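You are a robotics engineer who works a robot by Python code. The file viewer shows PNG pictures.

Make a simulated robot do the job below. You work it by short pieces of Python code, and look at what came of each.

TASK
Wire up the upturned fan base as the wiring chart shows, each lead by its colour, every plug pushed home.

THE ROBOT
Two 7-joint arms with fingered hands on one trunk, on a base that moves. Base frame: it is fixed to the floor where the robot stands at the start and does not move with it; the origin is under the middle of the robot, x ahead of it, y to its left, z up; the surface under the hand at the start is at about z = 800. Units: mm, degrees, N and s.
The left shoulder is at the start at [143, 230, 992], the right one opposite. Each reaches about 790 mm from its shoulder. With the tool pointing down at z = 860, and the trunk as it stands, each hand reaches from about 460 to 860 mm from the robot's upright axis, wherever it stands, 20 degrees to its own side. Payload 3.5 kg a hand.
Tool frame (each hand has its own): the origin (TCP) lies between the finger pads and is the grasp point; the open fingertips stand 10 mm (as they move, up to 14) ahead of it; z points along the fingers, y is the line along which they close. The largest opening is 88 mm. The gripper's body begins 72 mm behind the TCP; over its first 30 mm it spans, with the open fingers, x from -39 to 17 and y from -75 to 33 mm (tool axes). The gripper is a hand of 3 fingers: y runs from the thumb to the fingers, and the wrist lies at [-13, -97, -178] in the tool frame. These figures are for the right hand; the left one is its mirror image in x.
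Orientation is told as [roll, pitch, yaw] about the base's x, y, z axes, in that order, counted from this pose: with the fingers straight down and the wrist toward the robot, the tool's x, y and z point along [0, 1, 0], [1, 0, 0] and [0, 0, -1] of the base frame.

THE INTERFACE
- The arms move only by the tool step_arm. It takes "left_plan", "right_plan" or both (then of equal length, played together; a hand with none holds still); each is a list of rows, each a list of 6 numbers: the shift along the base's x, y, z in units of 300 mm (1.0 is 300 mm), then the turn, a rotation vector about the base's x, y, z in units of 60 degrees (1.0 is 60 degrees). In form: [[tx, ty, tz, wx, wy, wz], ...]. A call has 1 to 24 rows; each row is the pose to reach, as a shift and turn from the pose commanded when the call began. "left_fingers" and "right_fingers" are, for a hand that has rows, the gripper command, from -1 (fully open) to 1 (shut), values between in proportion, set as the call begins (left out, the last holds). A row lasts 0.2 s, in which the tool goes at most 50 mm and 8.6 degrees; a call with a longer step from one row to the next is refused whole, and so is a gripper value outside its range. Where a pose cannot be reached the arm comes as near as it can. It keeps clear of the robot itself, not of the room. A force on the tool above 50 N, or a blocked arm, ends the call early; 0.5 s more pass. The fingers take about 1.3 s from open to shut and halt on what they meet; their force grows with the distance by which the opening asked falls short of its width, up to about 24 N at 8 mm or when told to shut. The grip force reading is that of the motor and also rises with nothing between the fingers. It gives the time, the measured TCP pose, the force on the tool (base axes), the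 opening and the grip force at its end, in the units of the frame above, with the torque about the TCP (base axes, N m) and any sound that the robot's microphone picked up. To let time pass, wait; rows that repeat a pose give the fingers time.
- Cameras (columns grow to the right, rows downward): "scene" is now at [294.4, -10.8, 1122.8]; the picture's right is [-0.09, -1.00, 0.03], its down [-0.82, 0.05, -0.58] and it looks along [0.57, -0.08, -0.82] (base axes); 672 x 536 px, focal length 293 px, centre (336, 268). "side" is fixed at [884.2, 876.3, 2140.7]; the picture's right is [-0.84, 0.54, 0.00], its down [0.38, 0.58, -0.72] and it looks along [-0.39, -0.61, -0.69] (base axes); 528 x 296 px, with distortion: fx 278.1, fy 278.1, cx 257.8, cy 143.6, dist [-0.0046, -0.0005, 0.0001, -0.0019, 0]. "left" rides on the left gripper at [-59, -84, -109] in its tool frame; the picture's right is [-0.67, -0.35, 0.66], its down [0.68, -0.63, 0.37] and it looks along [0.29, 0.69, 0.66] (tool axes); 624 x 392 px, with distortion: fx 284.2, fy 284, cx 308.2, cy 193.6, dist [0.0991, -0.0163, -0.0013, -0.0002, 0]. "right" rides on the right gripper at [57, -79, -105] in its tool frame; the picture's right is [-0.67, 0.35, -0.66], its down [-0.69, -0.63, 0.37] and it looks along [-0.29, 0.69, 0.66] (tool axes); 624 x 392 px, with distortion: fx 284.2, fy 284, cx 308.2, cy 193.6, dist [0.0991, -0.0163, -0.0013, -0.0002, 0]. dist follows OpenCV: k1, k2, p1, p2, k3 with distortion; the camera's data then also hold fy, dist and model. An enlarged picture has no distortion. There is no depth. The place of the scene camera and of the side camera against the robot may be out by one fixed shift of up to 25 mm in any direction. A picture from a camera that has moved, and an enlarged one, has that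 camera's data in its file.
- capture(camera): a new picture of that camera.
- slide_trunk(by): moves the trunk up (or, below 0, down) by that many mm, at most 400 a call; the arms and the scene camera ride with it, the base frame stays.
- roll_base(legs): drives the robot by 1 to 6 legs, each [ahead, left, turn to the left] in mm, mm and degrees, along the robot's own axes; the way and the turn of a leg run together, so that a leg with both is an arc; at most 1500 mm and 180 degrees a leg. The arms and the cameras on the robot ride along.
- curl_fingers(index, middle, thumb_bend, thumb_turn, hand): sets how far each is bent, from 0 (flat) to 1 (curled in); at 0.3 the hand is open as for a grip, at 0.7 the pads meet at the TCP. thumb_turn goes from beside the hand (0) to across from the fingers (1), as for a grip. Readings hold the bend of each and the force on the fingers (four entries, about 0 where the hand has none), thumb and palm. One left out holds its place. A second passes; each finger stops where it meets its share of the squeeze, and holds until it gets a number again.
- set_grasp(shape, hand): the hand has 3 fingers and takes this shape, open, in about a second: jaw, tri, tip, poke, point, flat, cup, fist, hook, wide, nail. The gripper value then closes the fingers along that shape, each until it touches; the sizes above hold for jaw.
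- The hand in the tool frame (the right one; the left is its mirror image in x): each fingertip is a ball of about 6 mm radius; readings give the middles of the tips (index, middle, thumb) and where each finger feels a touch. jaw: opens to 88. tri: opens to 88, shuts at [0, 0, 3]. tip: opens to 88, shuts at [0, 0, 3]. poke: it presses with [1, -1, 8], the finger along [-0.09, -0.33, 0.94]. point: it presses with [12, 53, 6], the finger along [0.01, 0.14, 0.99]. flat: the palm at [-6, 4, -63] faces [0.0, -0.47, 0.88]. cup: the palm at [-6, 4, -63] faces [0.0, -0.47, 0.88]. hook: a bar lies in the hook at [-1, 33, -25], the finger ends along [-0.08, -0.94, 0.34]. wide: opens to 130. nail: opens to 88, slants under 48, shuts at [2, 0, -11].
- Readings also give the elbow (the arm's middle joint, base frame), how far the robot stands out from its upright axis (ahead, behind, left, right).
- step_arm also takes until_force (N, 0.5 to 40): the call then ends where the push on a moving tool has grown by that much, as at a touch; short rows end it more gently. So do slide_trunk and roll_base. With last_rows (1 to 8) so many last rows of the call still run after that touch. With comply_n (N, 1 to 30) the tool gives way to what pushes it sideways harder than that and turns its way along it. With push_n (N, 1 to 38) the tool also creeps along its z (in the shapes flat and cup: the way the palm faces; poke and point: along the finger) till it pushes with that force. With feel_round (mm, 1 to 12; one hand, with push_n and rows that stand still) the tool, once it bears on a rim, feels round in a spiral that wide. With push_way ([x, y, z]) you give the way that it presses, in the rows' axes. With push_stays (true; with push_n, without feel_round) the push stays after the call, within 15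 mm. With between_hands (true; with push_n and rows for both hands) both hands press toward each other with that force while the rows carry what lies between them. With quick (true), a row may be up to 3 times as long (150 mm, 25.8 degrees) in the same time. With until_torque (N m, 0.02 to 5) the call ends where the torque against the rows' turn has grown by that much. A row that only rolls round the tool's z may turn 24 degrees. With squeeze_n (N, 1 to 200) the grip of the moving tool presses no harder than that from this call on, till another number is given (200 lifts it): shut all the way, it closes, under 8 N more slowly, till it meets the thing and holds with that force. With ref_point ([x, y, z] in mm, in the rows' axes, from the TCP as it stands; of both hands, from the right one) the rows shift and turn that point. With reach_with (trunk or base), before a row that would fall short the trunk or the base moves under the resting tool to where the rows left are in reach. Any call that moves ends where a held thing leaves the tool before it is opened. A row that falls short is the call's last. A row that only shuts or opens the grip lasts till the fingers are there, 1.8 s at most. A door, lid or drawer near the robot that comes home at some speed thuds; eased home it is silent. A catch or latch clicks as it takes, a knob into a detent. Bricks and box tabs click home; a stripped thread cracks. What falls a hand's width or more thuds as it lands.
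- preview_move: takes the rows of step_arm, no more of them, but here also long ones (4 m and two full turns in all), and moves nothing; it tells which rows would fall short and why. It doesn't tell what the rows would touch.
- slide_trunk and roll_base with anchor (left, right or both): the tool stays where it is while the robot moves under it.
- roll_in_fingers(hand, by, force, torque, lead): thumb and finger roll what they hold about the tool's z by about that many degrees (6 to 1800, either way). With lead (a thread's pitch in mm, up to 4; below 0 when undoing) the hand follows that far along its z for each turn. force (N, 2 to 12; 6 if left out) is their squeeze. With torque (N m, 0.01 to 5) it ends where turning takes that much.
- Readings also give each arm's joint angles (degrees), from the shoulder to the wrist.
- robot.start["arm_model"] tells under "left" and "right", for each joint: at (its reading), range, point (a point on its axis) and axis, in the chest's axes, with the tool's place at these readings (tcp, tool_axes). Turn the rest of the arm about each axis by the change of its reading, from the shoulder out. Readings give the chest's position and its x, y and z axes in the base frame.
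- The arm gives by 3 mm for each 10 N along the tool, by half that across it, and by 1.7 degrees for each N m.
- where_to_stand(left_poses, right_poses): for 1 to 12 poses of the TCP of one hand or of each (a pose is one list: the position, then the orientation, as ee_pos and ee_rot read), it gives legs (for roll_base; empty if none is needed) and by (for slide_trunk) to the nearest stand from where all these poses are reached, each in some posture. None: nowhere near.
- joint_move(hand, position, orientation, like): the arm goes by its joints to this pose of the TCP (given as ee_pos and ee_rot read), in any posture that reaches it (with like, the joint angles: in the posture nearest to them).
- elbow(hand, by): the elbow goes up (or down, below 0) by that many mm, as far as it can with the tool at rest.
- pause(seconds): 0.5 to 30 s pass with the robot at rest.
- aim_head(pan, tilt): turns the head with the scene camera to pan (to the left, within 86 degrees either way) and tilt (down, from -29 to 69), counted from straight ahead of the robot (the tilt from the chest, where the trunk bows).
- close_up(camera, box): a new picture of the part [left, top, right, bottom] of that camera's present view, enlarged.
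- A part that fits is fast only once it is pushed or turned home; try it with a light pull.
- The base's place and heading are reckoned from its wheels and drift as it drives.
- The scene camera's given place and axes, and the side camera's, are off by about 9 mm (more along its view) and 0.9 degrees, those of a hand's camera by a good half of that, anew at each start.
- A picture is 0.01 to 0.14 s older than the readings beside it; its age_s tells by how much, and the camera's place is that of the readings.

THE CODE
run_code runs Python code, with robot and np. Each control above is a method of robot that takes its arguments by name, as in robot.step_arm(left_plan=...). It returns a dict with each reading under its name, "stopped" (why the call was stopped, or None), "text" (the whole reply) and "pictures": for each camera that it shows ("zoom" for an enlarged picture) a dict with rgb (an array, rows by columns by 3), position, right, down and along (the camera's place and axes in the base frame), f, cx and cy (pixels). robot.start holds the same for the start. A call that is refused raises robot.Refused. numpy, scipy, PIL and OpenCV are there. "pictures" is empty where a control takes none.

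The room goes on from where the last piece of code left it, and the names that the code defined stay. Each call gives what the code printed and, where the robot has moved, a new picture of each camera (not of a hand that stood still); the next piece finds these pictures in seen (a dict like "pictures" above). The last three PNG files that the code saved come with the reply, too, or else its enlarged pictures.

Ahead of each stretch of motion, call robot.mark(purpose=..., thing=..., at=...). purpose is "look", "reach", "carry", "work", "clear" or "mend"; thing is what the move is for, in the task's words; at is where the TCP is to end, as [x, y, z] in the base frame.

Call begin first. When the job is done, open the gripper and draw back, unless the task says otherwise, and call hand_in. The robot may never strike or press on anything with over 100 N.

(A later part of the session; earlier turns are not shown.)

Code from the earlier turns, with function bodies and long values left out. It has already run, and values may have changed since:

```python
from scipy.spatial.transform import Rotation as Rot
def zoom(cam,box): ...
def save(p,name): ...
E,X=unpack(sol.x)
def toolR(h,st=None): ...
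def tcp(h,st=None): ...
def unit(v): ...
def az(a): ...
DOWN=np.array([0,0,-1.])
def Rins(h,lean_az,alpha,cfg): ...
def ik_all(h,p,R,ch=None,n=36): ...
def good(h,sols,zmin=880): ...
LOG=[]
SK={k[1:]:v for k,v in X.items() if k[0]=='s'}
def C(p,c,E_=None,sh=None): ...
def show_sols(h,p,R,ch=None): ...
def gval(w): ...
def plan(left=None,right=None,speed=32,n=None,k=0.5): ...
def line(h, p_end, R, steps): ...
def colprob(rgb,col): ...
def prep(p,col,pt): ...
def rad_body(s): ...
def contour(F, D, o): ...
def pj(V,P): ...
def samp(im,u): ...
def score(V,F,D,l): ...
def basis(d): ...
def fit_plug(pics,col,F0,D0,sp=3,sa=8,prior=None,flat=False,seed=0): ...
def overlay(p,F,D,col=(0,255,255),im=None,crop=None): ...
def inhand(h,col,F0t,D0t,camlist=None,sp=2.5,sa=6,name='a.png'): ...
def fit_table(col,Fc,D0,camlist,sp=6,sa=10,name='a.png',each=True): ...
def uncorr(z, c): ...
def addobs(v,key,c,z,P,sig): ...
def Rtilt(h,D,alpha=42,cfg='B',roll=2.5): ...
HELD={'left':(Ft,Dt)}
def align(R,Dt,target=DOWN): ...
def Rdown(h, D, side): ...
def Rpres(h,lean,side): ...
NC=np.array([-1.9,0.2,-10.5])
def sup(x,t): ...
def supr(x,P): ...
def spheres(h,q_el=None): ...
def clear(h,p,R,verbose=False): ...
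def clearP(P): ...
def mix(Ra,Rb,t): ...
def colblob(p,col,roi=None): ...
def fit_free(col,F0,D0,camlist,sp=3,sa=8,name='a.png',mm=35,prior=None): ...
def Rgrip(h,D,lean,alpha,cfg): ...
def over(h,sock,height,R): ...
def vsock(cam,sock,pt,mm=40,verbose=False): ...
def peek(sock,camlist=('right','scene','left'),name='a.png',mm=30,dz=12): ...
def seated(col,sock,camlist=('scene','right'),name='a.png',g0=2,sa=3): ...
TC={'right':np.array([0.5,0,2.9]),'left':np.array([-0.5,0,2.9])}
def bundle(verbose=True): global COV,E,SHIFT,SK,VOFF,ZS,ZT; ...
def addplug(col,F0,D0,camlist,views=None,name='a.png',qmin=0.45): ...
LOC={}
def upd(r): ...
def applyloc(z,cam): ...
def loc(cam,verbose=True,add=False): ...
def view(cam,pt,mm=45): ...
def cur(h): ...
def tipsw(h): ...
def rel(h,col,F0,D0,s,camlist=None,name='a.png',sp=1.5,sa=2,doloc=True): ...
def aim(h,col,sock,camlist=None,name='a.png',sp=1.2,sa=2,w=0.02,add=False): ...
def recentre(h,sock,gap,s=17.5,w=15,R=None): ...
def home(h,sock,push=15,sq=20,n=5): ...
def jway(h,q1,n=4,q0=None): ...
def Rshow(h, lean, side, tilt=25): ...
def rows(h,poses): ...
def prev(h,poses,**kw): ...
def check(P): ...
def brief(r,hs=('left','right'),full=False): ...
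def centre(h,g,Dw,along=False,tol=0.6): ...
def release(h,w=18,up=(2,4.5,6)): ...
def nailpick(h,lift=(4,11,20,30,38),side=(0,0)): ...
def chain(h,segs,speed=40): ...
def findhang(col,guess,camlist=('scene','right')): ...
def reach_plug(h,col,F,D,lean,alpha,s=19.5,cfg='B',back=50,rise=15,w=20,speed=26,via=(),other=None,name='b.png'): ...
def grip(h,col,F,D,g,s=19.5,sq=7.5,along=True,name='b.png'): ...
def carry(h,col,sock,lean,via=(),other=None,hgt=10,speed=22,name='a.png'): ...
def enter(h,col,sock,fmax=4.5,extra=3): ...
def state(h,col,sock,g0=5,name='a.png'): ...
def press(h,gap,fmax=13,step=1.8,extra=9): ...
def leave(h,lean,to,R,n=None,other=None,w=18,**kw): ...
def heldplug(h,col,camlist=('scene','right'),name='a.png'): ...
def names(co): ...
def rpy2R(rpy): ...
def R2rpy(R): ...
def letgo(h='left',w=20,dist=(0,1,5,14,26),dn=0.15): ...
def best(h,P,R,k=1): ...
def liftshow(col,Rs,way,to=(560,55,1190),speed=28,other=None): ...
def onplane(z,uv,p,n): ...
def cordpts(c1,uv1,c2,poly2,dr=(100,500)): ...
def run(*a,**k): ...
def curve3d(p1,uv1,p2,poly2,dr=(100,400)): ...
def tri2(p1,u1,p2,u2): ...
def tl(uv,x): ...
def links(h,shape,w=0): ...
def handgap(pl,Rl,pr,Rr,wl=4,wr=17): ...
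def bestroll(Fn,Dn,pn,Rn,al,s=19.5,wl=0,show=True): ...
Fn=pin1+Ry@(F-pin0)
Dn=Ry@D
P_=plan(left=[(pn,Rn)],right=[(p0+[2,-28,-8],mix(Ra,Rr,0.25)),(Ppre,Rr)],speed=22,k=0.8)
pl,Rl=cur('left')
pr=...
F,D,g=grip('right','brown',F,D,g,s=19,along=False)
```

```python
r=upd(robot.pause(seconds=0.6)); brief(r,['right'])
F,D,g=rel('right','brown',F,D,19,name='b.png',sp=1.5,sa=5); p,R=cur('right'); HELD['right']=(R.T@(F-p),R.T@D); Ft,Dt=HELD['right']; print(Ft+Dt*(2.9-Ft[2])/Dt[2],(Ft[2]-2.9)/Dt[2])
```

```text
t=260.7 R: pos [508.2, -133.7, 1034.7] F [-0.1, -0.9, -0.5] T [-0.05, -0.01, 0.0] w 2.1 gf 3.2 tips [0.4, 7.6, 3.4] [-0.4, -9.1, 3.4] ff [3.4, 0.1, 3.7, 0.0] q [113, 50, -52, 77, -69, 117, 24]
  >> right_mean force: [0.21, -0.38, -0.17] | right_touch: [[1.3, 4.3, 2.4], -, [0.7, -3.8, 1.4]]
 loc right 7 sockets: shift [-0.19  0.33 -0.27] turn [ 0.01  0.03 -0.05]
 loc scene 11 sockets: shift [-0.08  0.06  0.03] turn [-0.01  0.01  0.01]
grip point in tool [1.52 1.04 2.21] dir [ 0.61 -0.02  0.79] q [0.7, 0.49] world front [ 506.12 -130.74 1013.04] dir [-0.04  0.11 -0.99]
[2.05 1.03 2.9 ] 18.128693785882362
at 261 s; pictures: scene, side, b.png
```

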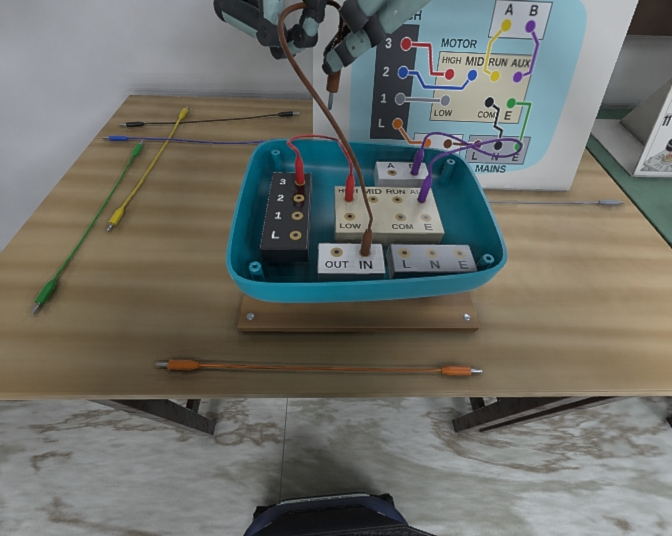

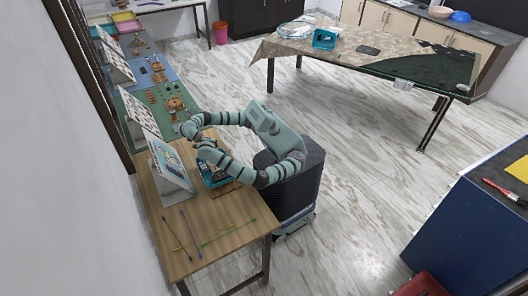

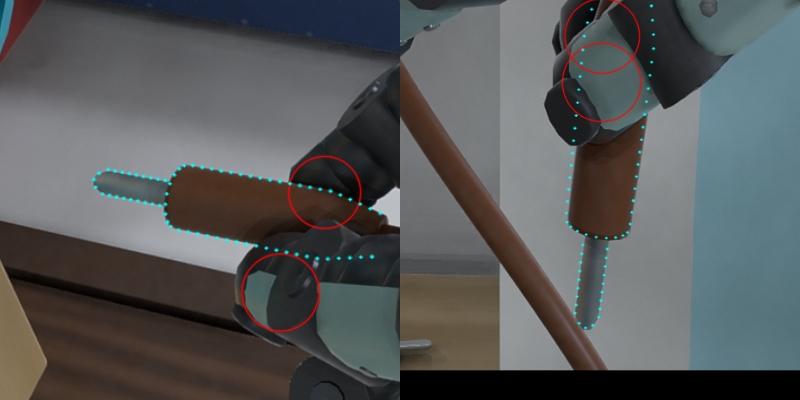

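```python
r=run({'right':[cur('right')]*2},rf=1,squeeze_n=7)
F,D,g=rel('right','brown',F,D,19,name='b.png',sp=1.5,sa=5); p,R=cur('right'); HELD['right']=(R.T@(F-p),R.T@D); Ft,Dt=HELD['right']; print(Ft+Dt*(2.9-Ft[2])/Dt[2],(Ft[2]-2.9)/Dt[2])
```

```text
t=261.2 R: pos [508.2, -133.7, 1034.7] F [0.6, 0.7, 0.2] T [-0.01, -0.02, 0.0] w 2.1 gf 3.1 tips [0.4, 7.6, 3.4] [-0.4, -9.1, 3.4] ff [3.4, 0.0, 3.7, 0.1] q [113, 50, -52, 77, -69, 117, 24]
  >> right_mean force: [0.35, -0.08, 0.08] | right_touch: [[2.1, 4.6, 2.6], -, [1.6, -3.5, 2.0]]
 loc right 7 sockets: shift [-0.18  0.31 -0.25] turn [ 0.    0.03 -0.05]
 loc scene 11 sockets: shift [-0.08  0.05  0.03] turn [-0.01  0.01  0.01]
grip point in tool [1.57 1.05 2.19] dir [ 0.61 -0.02  0.8 ] q [0.7, 0.49] world front [ 506.11 -130.77 1013.04] dir [-0.04  0.11 -0.99]
[2.11 1.03 2.9 ] 18.109023590724874
at 261 s; pictures: scene, side, b.png
```

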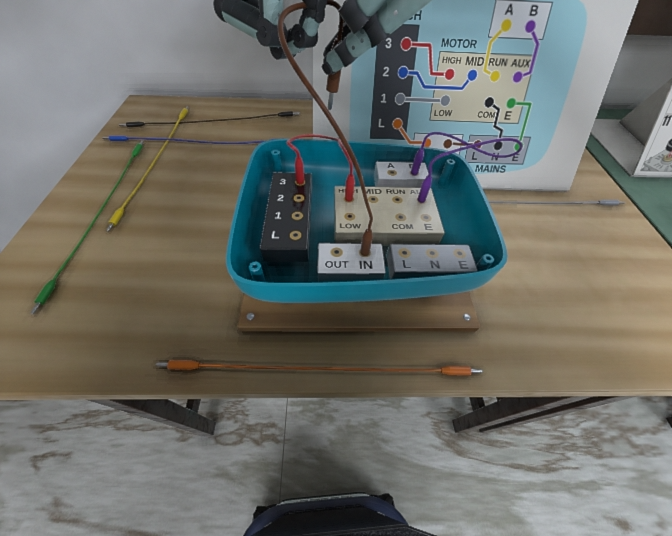

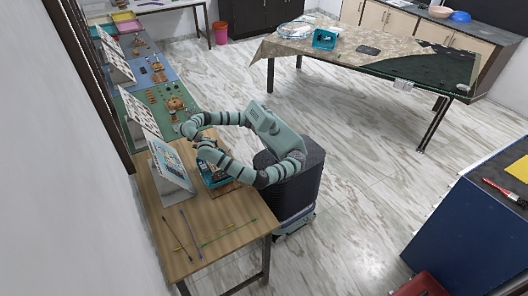

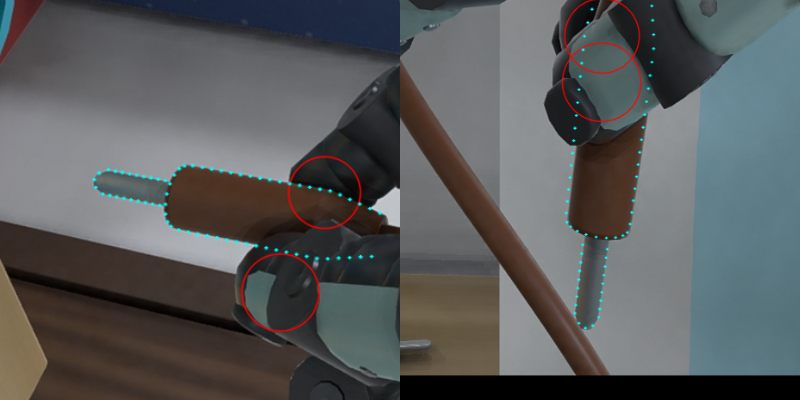

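```python
robot.mark(purpose='clear',thing='brown lead',at=[float(v) for v in tcp('left')-toolR('left')[:,2]*30])
letgo(dist=(0,1,6,16,30),dn=-0.1)
for c in('scene','right'): loc(c,False)
Ft,Dt=inhand('right','brown',*HELD['right'],sp=1.5,sa=6); HELD['right']=(Ft,Dt); print('axis',Ft+Dt*(2.9-Ft[2])/Dt[2])
o=fit_table('blue',X['blue_l']+11*az(89),az(89),['scene','side'],name='b.png')
Fb,Db=o['scene'][:2]; Rd=Rdown('left',Db,1); Ph=Fb-5*Db-Rd@NC; Ph[2]=832; show_sols('left',Ph,Rd)
```

```text
t=263.3 L: pos [507.9, -103.6, 1068.6] F [0.2, 0.0, 0.5] T [0.0, 0.02, 0.0] w 20.9 gf 0.0 tips [-2.4, 15.6, -11.6] [-1.7, -17.5, -10.2] ff [0.0, 0.0, 0.1, 0.1] q [129, 45, -70, 62, -91, 143, -120]
  >> right_touch: [[2.0, 4.3, 2.6], -, [1.5, -3.5, 1.8]]
in hand: front [13.07  0.42 17.31] dir [ 0.6  -0.03  0.8 ] alpha 37.1 q [0.69, 0.49] | world tip [ 505.86 -129.1   999.13] dir [-0.03  0.11 -0.99]
axis [2.19 0.93 2.9 ]
blue scene [796.19 240.11 804.49] az 88.7 [0.92]
blue side [796.63 239.77 804.49] az 87.4 [0.65]
[ 91.  30.  26.  38.  32. -90.  11.] 36 [432. 181. 932.]
[ 89.  36.   7.  38.  49. -88.  17.] 36 [426. 204. 934.]
[ 94.  24.  44.  38.  15. -90.   4.] 36 [437. 159. 939.]
[ 89.  42. -12.  38.  64. -84.  21.] 36 [421. 224. 943.]
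[100.  20.  63.  38.  -4. -87.  -4.] 36 [441. 141. 952.]
[ 92.  48. -32.  38.  79. -78.  24.] 36 [417. 241. 960.]
[106.  18.  81.  38. -23. -81. -11.] 36 [443. 128. 972.]
[ 98.  53. -54.  38.  94. -71.  24.] 36 [413. 250. 981.]
[112.  18. 100.  38. -42. -75. -18.] 36 [444. 122. 994.]
[105.  56. -77.  38. 110. -63.  23.] 36 [ 412.  253. 1004.]
[118.  20. 119.  38. -63. -67. -23.] 28 [ 442.  124. 1018.]
[ 113.   56. -101.   38.  127.  -55.   19.] 36 [ 413.  247. 1027.]
[124.  24. 137.  38. -84. -59. -25.] 10 [ 439.  134. 1039.]
[ 121.   53. -125.   38.  148.  -49.   12.] 16 [ 415.  234. 1046.]
[ 91.  30.  26.  38. 159.  90. 137.] 5 [432. 181. 932.]
[ 94.  24.  44.  38. 142.  90. 131.] 22 [437. 159. 939.]
[100.  20.  63.  38. 126.  87. 126.] 36 [441. 141. 952.]
[  92.   48.  -32.   38. -145.   78.  159.] 13 [417. 241. 960.]
[106.  18.  81.  38. 111.  82. 122.] 36 [443. 128. 972.]
[  98.   53.  -54.   38. -125.   71.  165.] 7 [413. 250. 981.]
[112.  18. 100.  38.  96.  75. 120.] 36 [444. 122. 994.]
[ 105.   56.  -77.   38. -104.   63.  169.] 3 [ 412.  253. 1004.]
[118.  20. 119.  38.  81.  67. 121.] 28 [ 442.  124. 1018.]
[ 113.   56. -101.   38.  -82.   55.  169.] 3 [ 413.  247. 1027.]
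[124.  24. 137.  38.  64.  59. 124.] 10 [ 439.  134. 1039.]
[ 121.   53. -125.   38.  -57.   49.  166.] 6 [ 415.  234. 1046.]
[ 126.   48. -147.   38.  -31.   44.  159.] 0 [ 419.  215. 1060.]
at 263 s; pictures: scene, left, side, a.png, b.png
```

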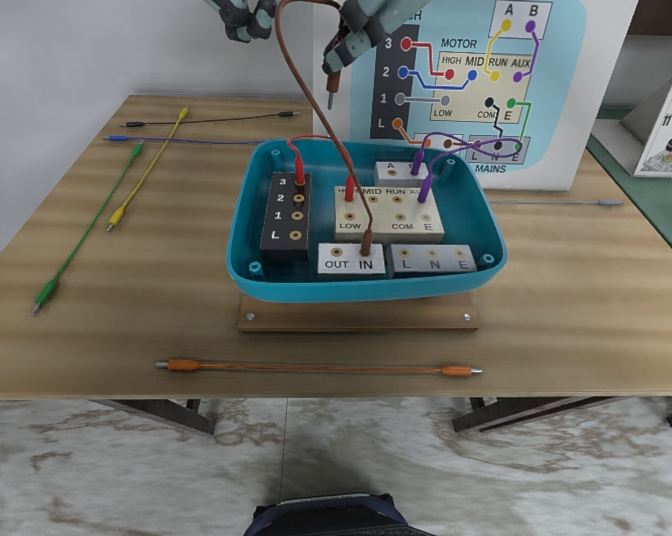

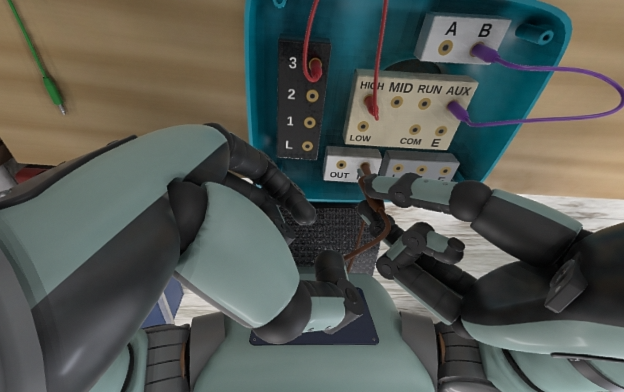

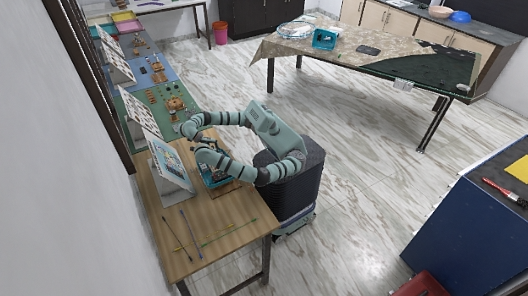

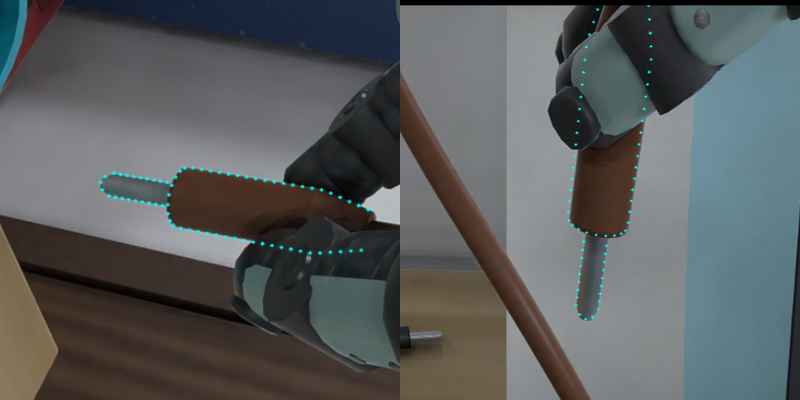

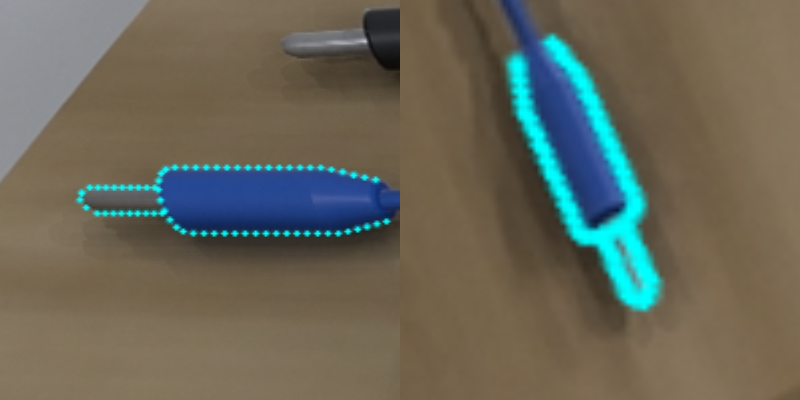

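```python
last=None
for r_ in LOG:
    if 125<r_['time_s']<160 and 'left_joint angles' in r_:
        q_=np.round(r_['left_joint angles']).astype(int).tolist()
        if last is None or np.abs(np.array(q_)-last).max()>8: print(r_['time_s'],r_['left_ee_pos'],r_['left_ee_rot'],q_); last=np.array(q_)
pl,Rl=cur('left')
for dy in(0,-10):
    Rd=Rot.from_rotvec([0,0,np.radians(dy)]).as_matrix()@Rdown('left',Db,1); Ph=Fb-5*Db-Rd@NC; Ph[2]=832
    Lw=[((570,-20,1060),mix(Rl,Rd,0.15)),((700,150,980),mix(Rl,Rd,0.65)),(Ph+[-8,-6,40],Rd),(Ph,Rd)]
    Pt=Ph.copy(); Pt[2]=794
    ch_=chain('left',[Lw+[(Pt,Rd)]]); print(dy,check({'left':ch_}))
```

```text
126.2 [638.4, 101.6, 829.0] [0.1, 0.0, -4.2] [110, 77, -83, 108, -132, 72, -139]
144.5 [560.5, 55.1, 1188.2] [-75.1, 0.2, 3.1] [110, 95, -47, 105, -72, 48, -115]
157.6 [564.9, -95.7, 1011.6] [-75.1, 0.2, 3.1] [99, 75, -59, 126, -142, 35, -52]
0 left hand would fall short: row 4, 5, 6, 7, 8, 9, 10, 11, 12, 13, 14 (row 4: joint 7 at its end (1 is at the shoulder); short by 38.0 mm and 8.0 degrees; another posture of the arm reaches the last pose; with reach_with the robot looks for a place from which the rows are in reach)
-10 left hand would fall short: row 3, 4, 5, 6, 7, 8, 9, 10, 11, 12, 13, 14 (row 3: joint 7 at its end (1 is at the shoulder); short by 9.0 mm and 2.0 degrees; another posture of the arm reaches the last pose; with reach_with the robot looks for a place from which the rows are in reach)
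at 263 s; pictures: scene, side
```

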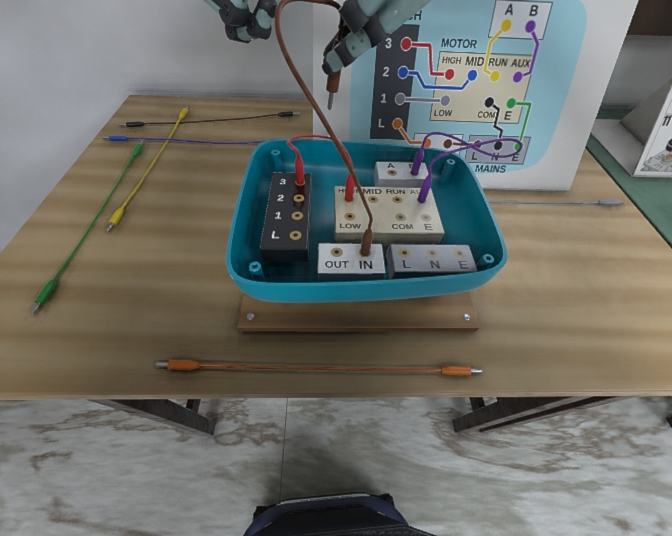

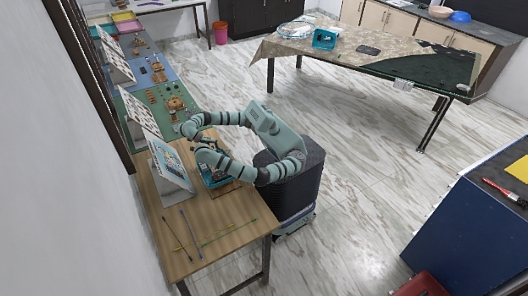

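```python
def bestb(h,P,R,sg,k=1,ch=None):
    so=[o for o in good(h,ik_all(h,P,R,ch,24)) if o[0][5]*sg>0 and o[0][2]<0]
    return [(np.round(o[0]).astype(int).tolist(),round(o[1])) for o in sorted(so,key=lambda o:-o[1])[:k]]
Rd=Rdown('left',Db,1); Ph=Fb-5*Db-Rd@NC; Ph[2]=832
RsA=Rshow('left',93,1,15)
for nm,P_,R_ in(('blue',Ph,Rd),('mid1',[730,190,900],mix(Rd,RsA,0.3)),('mid2',[650,120,1000],mix(Rd,RsA,0.7)),('top',[560,55,1190],RsA),('top110',[560,55,1190],Rshow('left',110,1,15)),('low',[565,-95,1012],RsA),('low2',[520,-30,1012],RsA),('low80',[540,-30,1012],Rshow('left',80,1,15)),('low110',[560,-30,1012],Rshow('left',110,1,15)),
    ('yellow',[594,163,797],Rdown('left',az(174),1)),('green',[472,200,797],Rdown('left',az(177),1)),('yellow-',[594,163,797],Rdown('left',az(174),-1)),('green-',[472,200,797],Rdown('left',az(177),-1))):
    print(nm,'neg',bestb('left',P_,R_,-1),'pos',bestb('left',P_,R_,1))
```

```text
blue neg [([92, 48, -32, 38, 79, -78, 24], 36)] pos [([92, 48, -32, 38, -145, 78, 159], 13)]
mid1 neg [([77, 56, -13, 69, 95, -94, 49], 67)] pos [([143, 68, -141, 69, -31, 39, 170], 2)]
mid2 neg [([66, 65, -4, 94, 113, -82, 74], 50)] pos [([80, 85, -37, 94, -83, 55, -149], 23)]
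top neg [([82, 76, -6, 105, 119, -71, 105], 39)] pos [([89, 87, -22, 105, -85, 57, -113], 39)]
top110 neg [([92, 90, -23, 116, 100, -62, 130], 28)] pos [([92, 90, -23, 116, -113, 62, -84], 28)]
low neg [([94, 74, -56, 125, 55, -35, 144], 19)] pos [([94, 74, -56, 125, -143, 35, -54], 19)]
low2 neg [([66, 84, -26, 135, 69, -34, 129], 9)] pos [([66, 84, -26, 135, -129, 34, -68], 9)]
low80 neg [([68, 79, -29, 121, 112, -32, 79], 23)] pos [([68, 79, -29, 121, -84, 32, -117], 23)]
low110 neg [([155, 84, -125, 136, 24, -41, -159], 8)] pos [([69, 71, -26, 136, -159, 65, -62], 5)]
yellow neg [([100, 63, -74, 97, 130, -151, -161], 11)] pos [([130, 61, -116, 97, -128, 112, -75], 31)]
green neg [([99, 81, -78, 128, 139, -149, -144], 15)] pos [([128, 80, -111, 128, -139, 124, -67], 16)]
yellow- neg [([68, 61, -24, 77, 143, -116, -31], 21)] pos [([88, 74, -64, 77, -80, 93, 75], 67)]
green- neg [([33, 82, -5, 109, 146, -98, -35], 18)] pos [([33, 82, -5, 109, -93, 98, 86], 35)]
at 263 s; pictures: none, as the robot has not moved
```

```python
Ft,Dt=HELD['right']; Ri=align(Rins('right',-110,37,'B'),Dt)
for P_ in([450,-140,1045],[388,-175,1025],[402,-205,985]): print(best('right',P_,Ri),clear('right',P_,Ri))
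pl,Rl=cur('left'); Rm=Rot.from_rotvec([0,0,np.radians(25)]).as_matrix()@Rl; print(best('left',[600,60,1050],Rm))
T,Dd=carry('right','brown','L',-110,via=[(450,-142,1045),(388,-175,1025),(402,-205,985)],other={'left':[((600,60,1050),Rm)]},speed=20)
```

```text
[([114, 62, -52, 99, -62, 96, 53], 45)] (130.9, 'plugs', 'thumb')
[([124, 79, -69, 116, -43, 82, 50], 28)] (120.2, 'plugs', 'thumb')
[([111, 82, -62, 118, -49, 85, 45], 26)] (95.4, 'rim', 'thumb')
[([144, 57, -123, 49, -63, 136, -134], 24)]
t=267.1 L: pos [600.1, 59.6, 1052.1] F [-0.5, -0.2, 0.3] T [0.0, 0.03, -0.02] w 20.9 gf 0.1 tips [-2.4, 15.6, -11.6] [-1.7, -17.5, -10.2] ff [0.0, 0.1, 0.0, 0.0] q [126, 62, -78, 52, -97, 146, -127]
 R: pos [441.7, -197.9, 946.3] F [-0.1, 0.2, 0.4] T [-0.01, 0.02, 0.01] w 4.7 gf 3.4 tips [0.8, 6.2, 3.5] [-0.3, -9.2, 1.8] ff [3.5, 0.0, 3.5, 0.0] q [94, 71, -44, 112, -65, 93, 48]
  >> right_touch: [[1.8, 4.0, 2.7], -, [2.2, -4.9, 1.5]]
 loc right 6 sockets: shift [-0.81 -0.55 -0.46] turn [ 0.01 -0.01  0.01]
 loc scene 9 sockets: shift [-0.04  0.04  0.02] turn [-0.01  0.01  0.01]
tip - socket [-0.09 -2.14  8.82] dir [ 0.07 -0.16 -0.98] tilt 10.2 q [0.52, 0.33] in hand [12.5   0.32 19.42] [ 0.7  -0.15  0.7 ]
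at 267 s; pictures: scene, right, left, side, a.png
```

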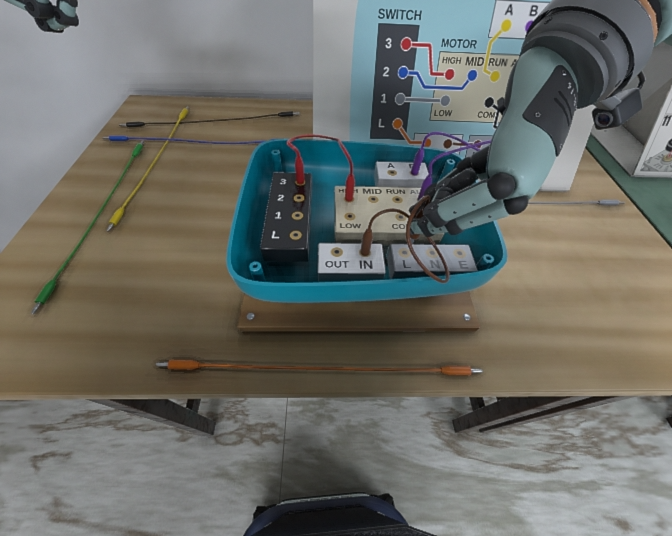

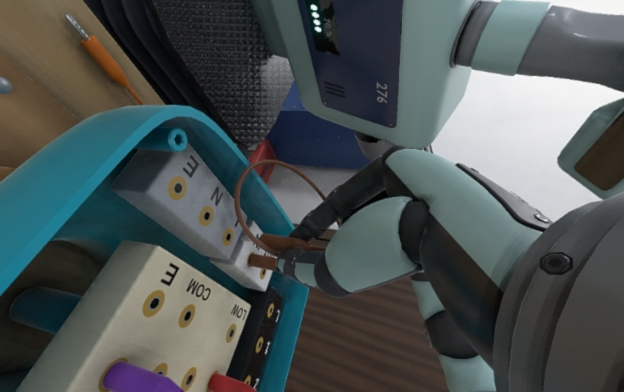

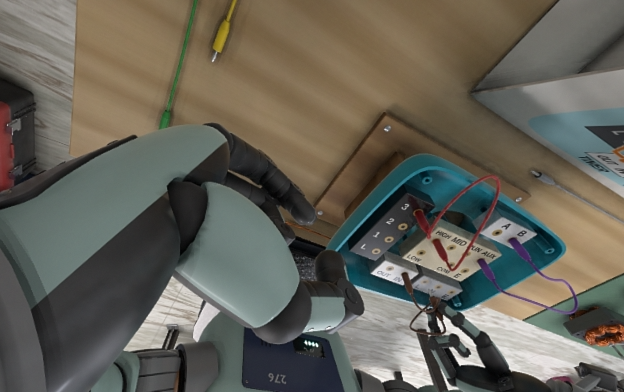

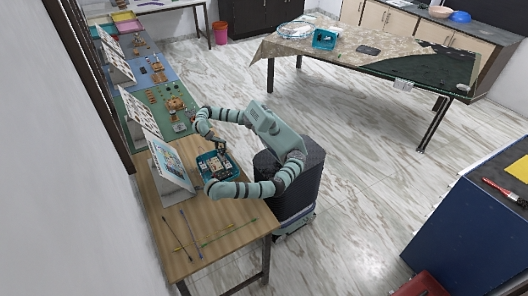

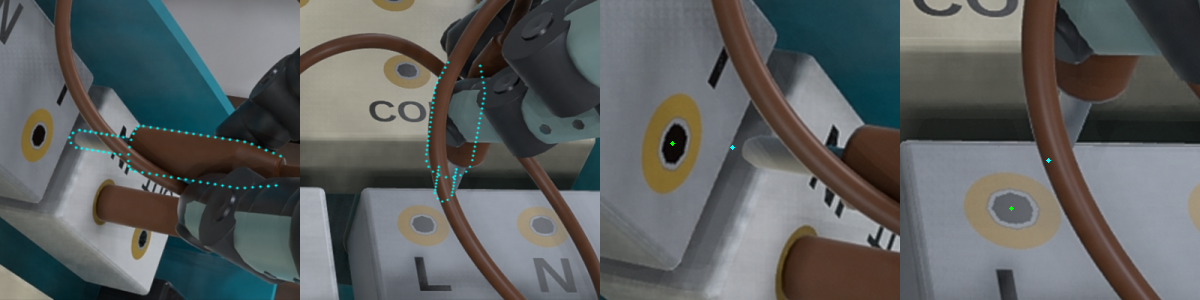

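```python
z1=applyloc(C(zoom('scene',[340,170,490,290]),'scene'),'scene'); z2=applyloc(C(zoom('right',[170,140,390,300]),'right'),'right'); z3=C(zoom('left',[380,255,500,345]),'left')
save(z1,'a.png'); save(z2,'b.png'); save(z3,'c.png')
```

```text
at 267 s; pictures: a.png, b.png, c.png
```

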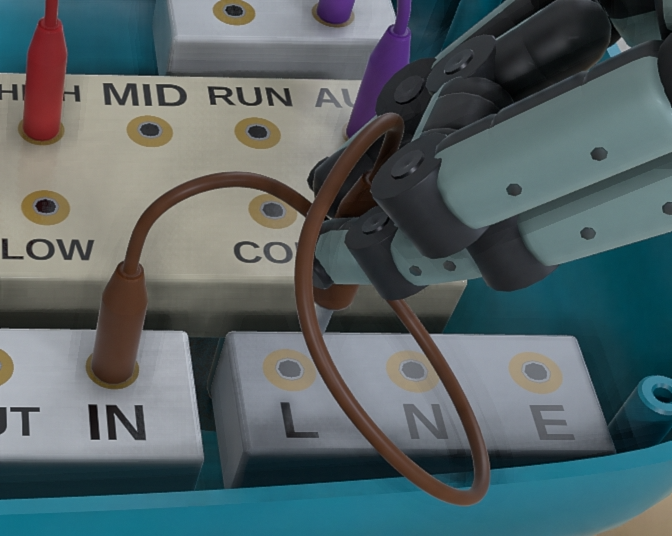

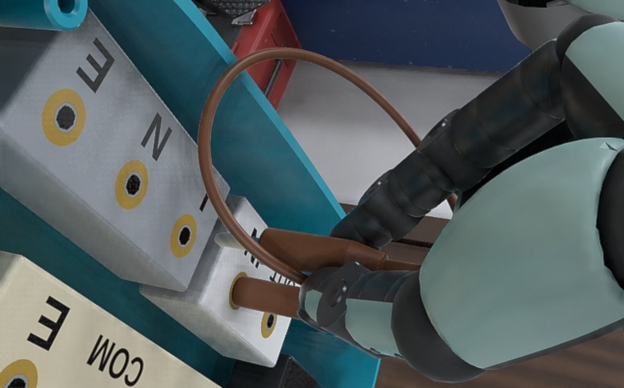

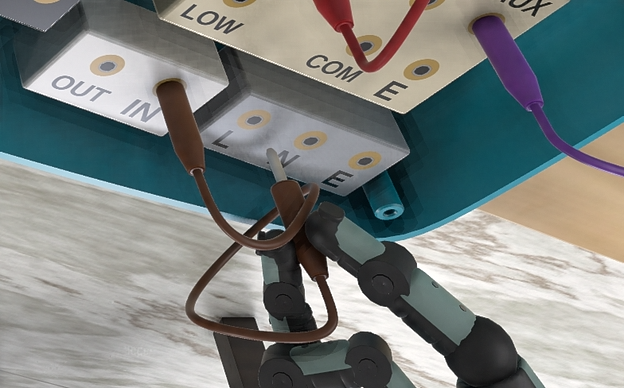

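```python
p0,Ra=cur('right')
robot.mark(purpose='carry',thing='brown lead to L',at=[float(v) for v in p0])
W=[(p0+[0,0,50],Ra),(p0+[38,0,52],Ra),(p0+[40,0,10],Ra),(p0+[0,0,3],Ra)]
P_=plan(right=W,speed=16,k=0.7); print(clearP(P_)); r=run(P_)
HELD['right']=(np.array([12.8,0.4,18.]),unit([0.63,-0.05,0.77]))
T,Dd=aim('right','brown','L',sp=1.5,sa=6,w=0.005)
save(zoom('scene',[320,170,490,306]),'b.png')
```

```text
{'right': (37.4, 'plugs', 'thumb')}
t=269.4 R: pos [442.0, -198.4, 950.1] F [-0.3, -0.4, -0.2] T [0.01, 0.02, 0.01] w 4.7 gf 2.7 tips [0.8, 6.2, 3.5] [-0.3, -9.2, 1.8] ff [3.3, 0.0, 3.5, 0.1] q [94, 70, -44, 112, -65, 94, 48]
  >> right_touch: [[2.4, 4.3, 1.4], -, [2.1, -5.7, 1.7]]
 loc right 6 sockets: shift [ 1.07  0.01 -0.55] turn [ 0.    0.   -0.03]
 loc scene 9 sockets: shift [-0.07  0.06 -0.01] turn [-0.01  0.01  0.02]
tip - socket [ 0.63 -2.57 14.43] dir [ 0.01  0.03 -1.  ] tilt 1.9 q [0.63, 0.36] in hand [13.79  0.05 15.74] [ 0.58 -0.03  0.82]
at 269 s; pictures: scene, right, side, a.png, b.png
```

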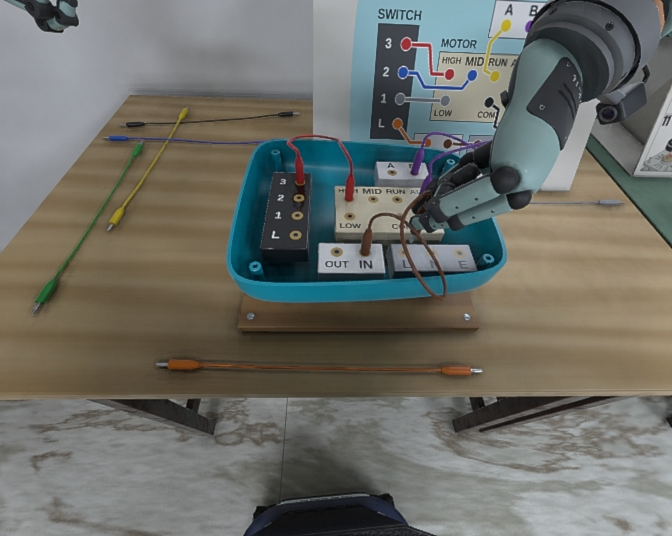

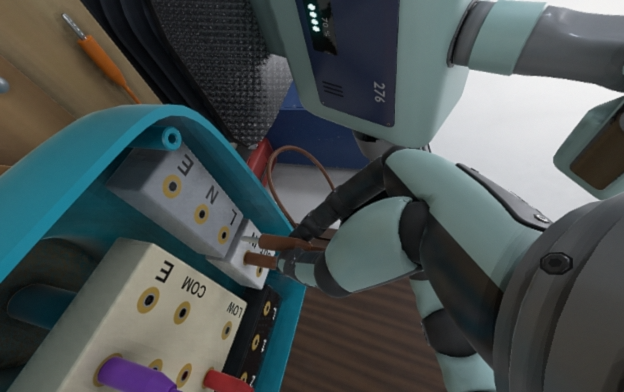

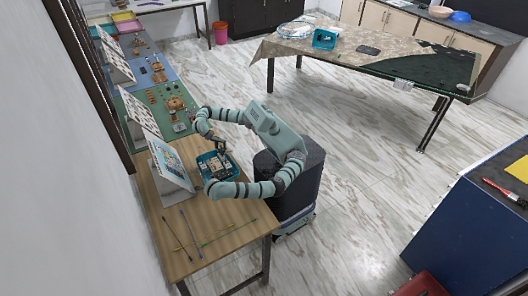

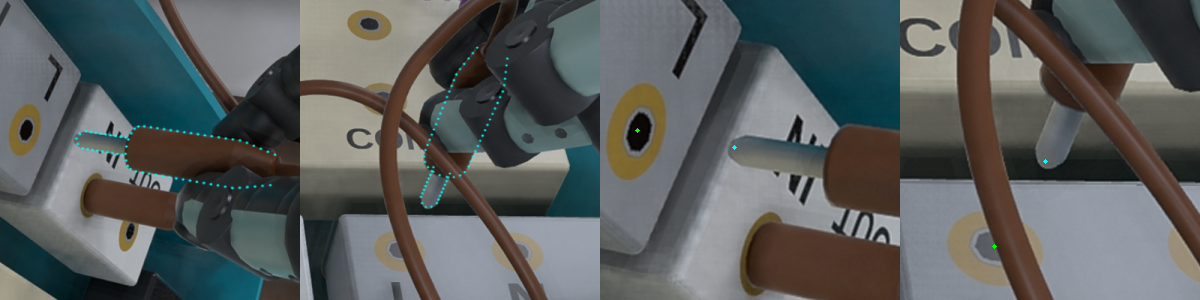

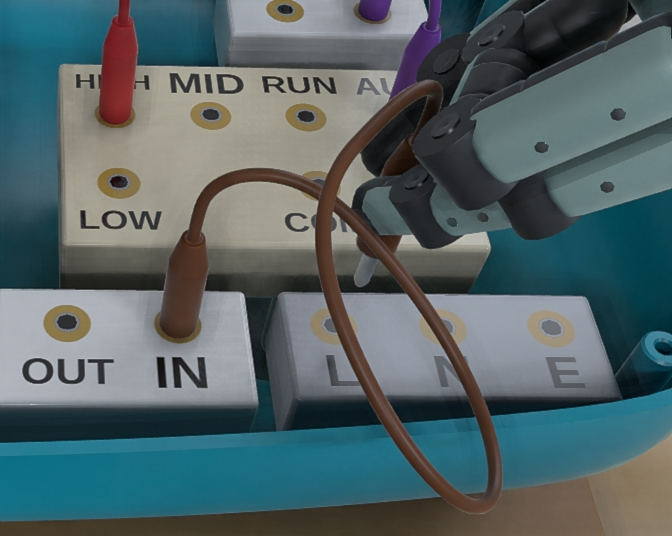

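```python
r=enter('right','brown','L',fmax=2.8,extra=-3); Fs,Ds,g,s_=state('right','brown','L',6)
```

```text
t=271.6 R: pos [440.4, -192.7, 930.9] F [-0.7, -0.2, -0.5] T [-0.01, -0.01, 0.01] w 3.7 gf 5.1 tips [0.8, 6.2, 3.5] [-0.3, -9.2, 1.8] ff [5.4, 0.1, 5.2, 0.0] q [93, 69, -46, 113, -67, 93, 49]
  >> right_touch: [[1.6, 2.8, 2.3], -, [1.0, -5.2, 2.2]] | stopped in row 9 (right hand): the force on the tool changed by as much as was asked; the commanded pose now l
L gap 9.2 side [-0.51  0.69] tilt 0.3 | axis in pinch [ 6.38 -1.3 ] s 14.9 [0.55, 0.28]
at 272 s; pictures: scene, right, side, a.png
```

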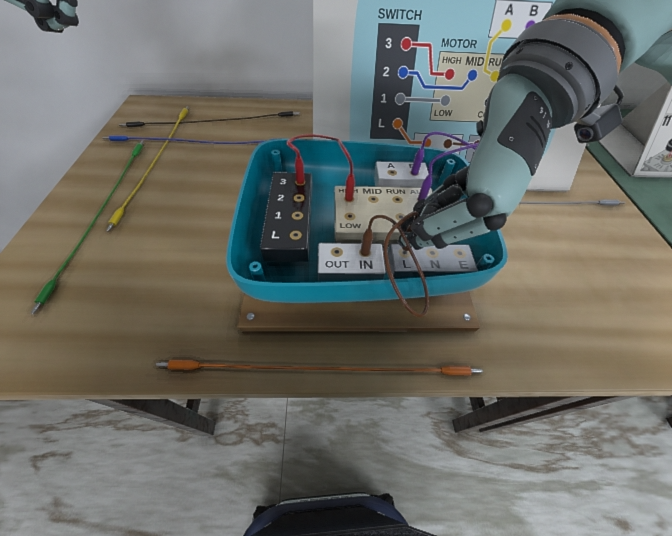

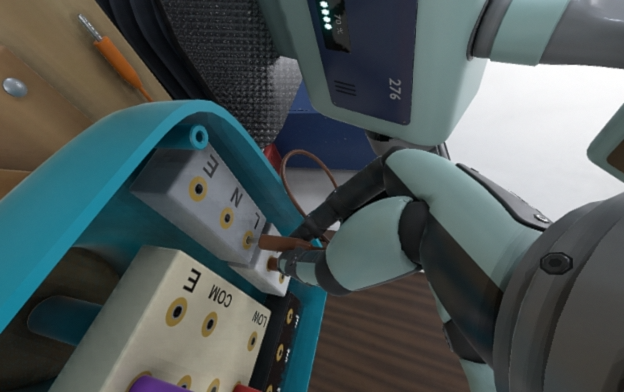

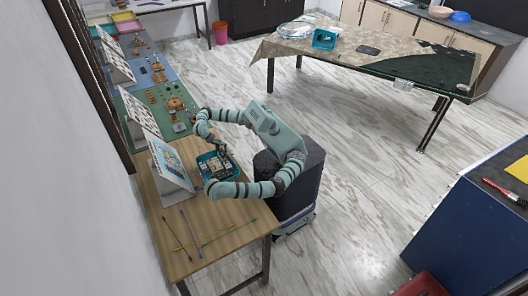

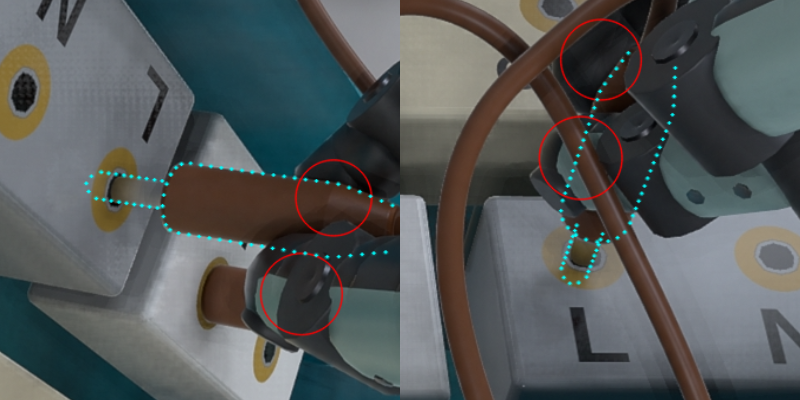

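```python
p0,Ra=cur('right')
r=run({'right':[(p0+[0,-0.3*s/5,-s],Ra) for s in(1.5,3,4.5)]},until_force=4.5)
Fs,Ds,g,s_=state('right','brown','L',6); print(LOC.get('right'))
```

```text
t=273.1 R: pos [441.5, -193.2, 927.4] F [-0.1, 1.0, 1.4] T [0.0, 0.02, 0.0] w 1.9 gf 6.1 tips [1.7, 5.0, 2.4] [-0.8, -6.0, 1.4] ff [5.5, 0.0, 5.2, 0.1] q [93, 69, -46, 113, -67, 93, 49]
  >> right_touch: [[2.9, 2.0, 0.8], -, [1.1, -4.3, -1.6]] | stopped in row 3 (right hand): the force on the tool changed by as much as was asked; the commanded pose now l
L gap 7.0 side [-0.31 -0.76] tilt 3.5 | axis in pinch [ 8.44 -1.21] s 13.1 [0.5, 0.22]
(array([-0.05,  0.57,  0.15]), array([[ 1.,  0.,  0.],
       [-0.,  1., -0.],
       [-0.,  0.,  1.]]))
at 273 s; pictures: scene, right, side, a.png
```

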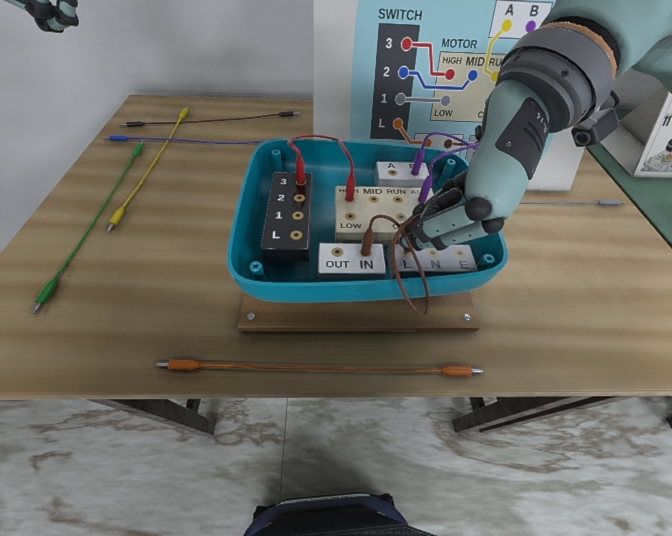

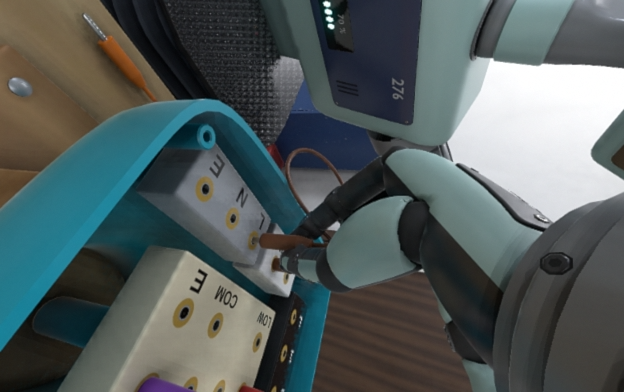

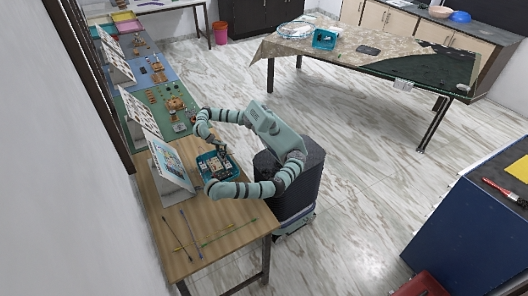

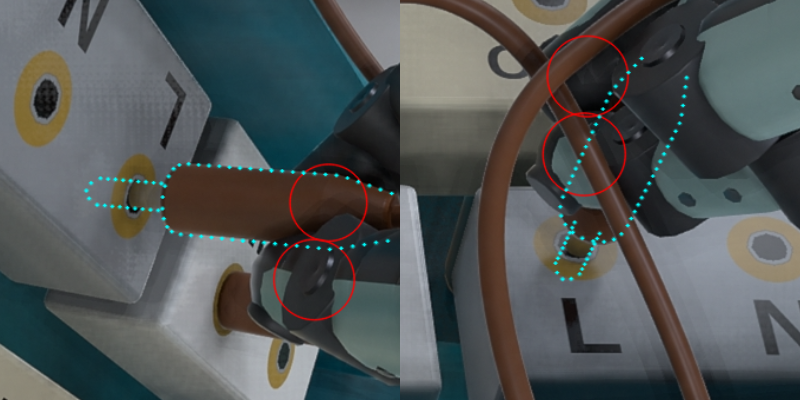

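```python
robot.mark(purpose='work',thing='brown lead into L',at=[float(v) for v in SK['L']+[0,0,18]])
p0,Ra=cur('right'); Rn_=Rins('right',-110,30,'B'); Pg=SK['L']+[0,-0.5,6.5+19]-Rn_@np.array([0.3,-0.3,2.9])
r=run({'right':[(p0+(Pg-p0)*t,mix(Ra,Rn_,t)) for t in(0,0.1,0.55,1,1)]},rf=gval(15),quiet=True)
Fs,Ds,g,s_=state('right','brown','L',6)
```

```text
L gap 7.6 side [ 0.02 -0.36] tilt 3.9 | axis in pinch [-1.28 -1.71] s 19.6 [0.51, 0.21]
at 275 s; pictures: scene, right, side, a.png
```

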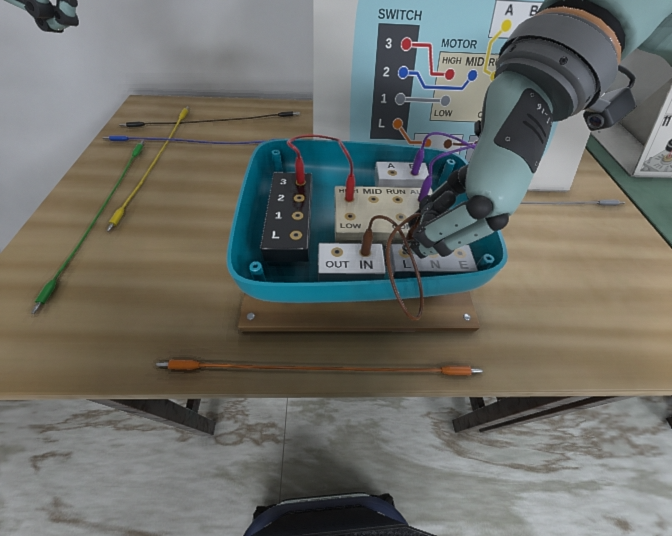

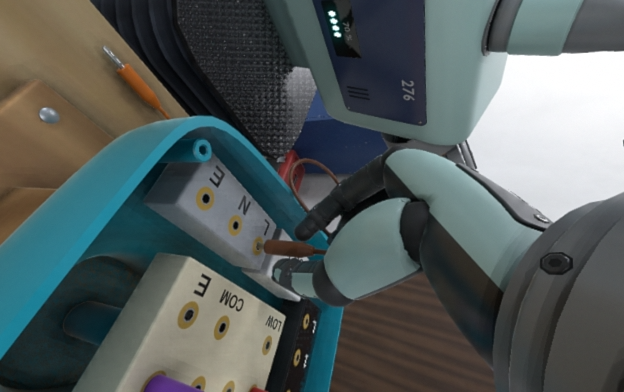

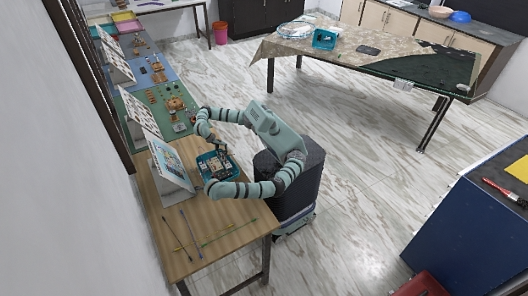

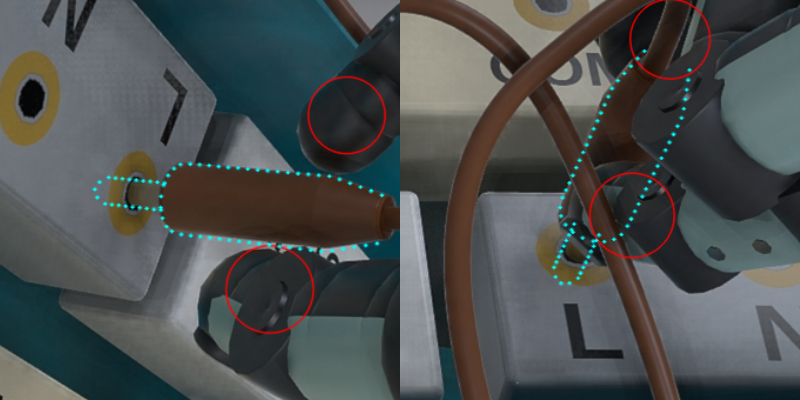

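```python
p,R=cur('right'); Ft_,Dt_=R.T@(SK['L']+[0,0,6.5]-p),R.T@DOWN; s0=(Ft_[2]-2.9)/Dt_[2]; g0=Ft_-Dt_*s0; print('socket axis in pinch',g0,s0)
gm=(g0+g)/2; centre('right',gm,DOWN)
r=run({'right':[cur('right')]},rf=1,squeeze_n=7.5)
Fs,Ds,g,s_=state('right','brown','L',6)
```

```text
socket axis in pinch [-3.13 -1.15  2.9 ] 21.630300912151498
t=277.1 R: pos [441.5, -198.1, 927.9] F [-0.3, -0.2, 1.1] T [0.0, 0.02, -0.02] w 4.4 gf 3.2 tips [1.1, 8.9, 4.0] [0.4, -7.6, 2.1] ff [4.7, 0.1, 4.4, 0.0] q [97, 68, -48, 112, -71, 97, 50]
  >> right_mean force: [0.04, 0.09, 0.27] | right_touch: [[1.5, 4.5, 3.2], -, [0.9, -4.2, 2.9]]
L gap 7.2 side [-0.06 -0.58] tilt 2.9 | axis in pinch [2.04 0.47] s 17.6 [0.52, 0.26]
at 277 s; pictures: scene, right, side, a.png
```

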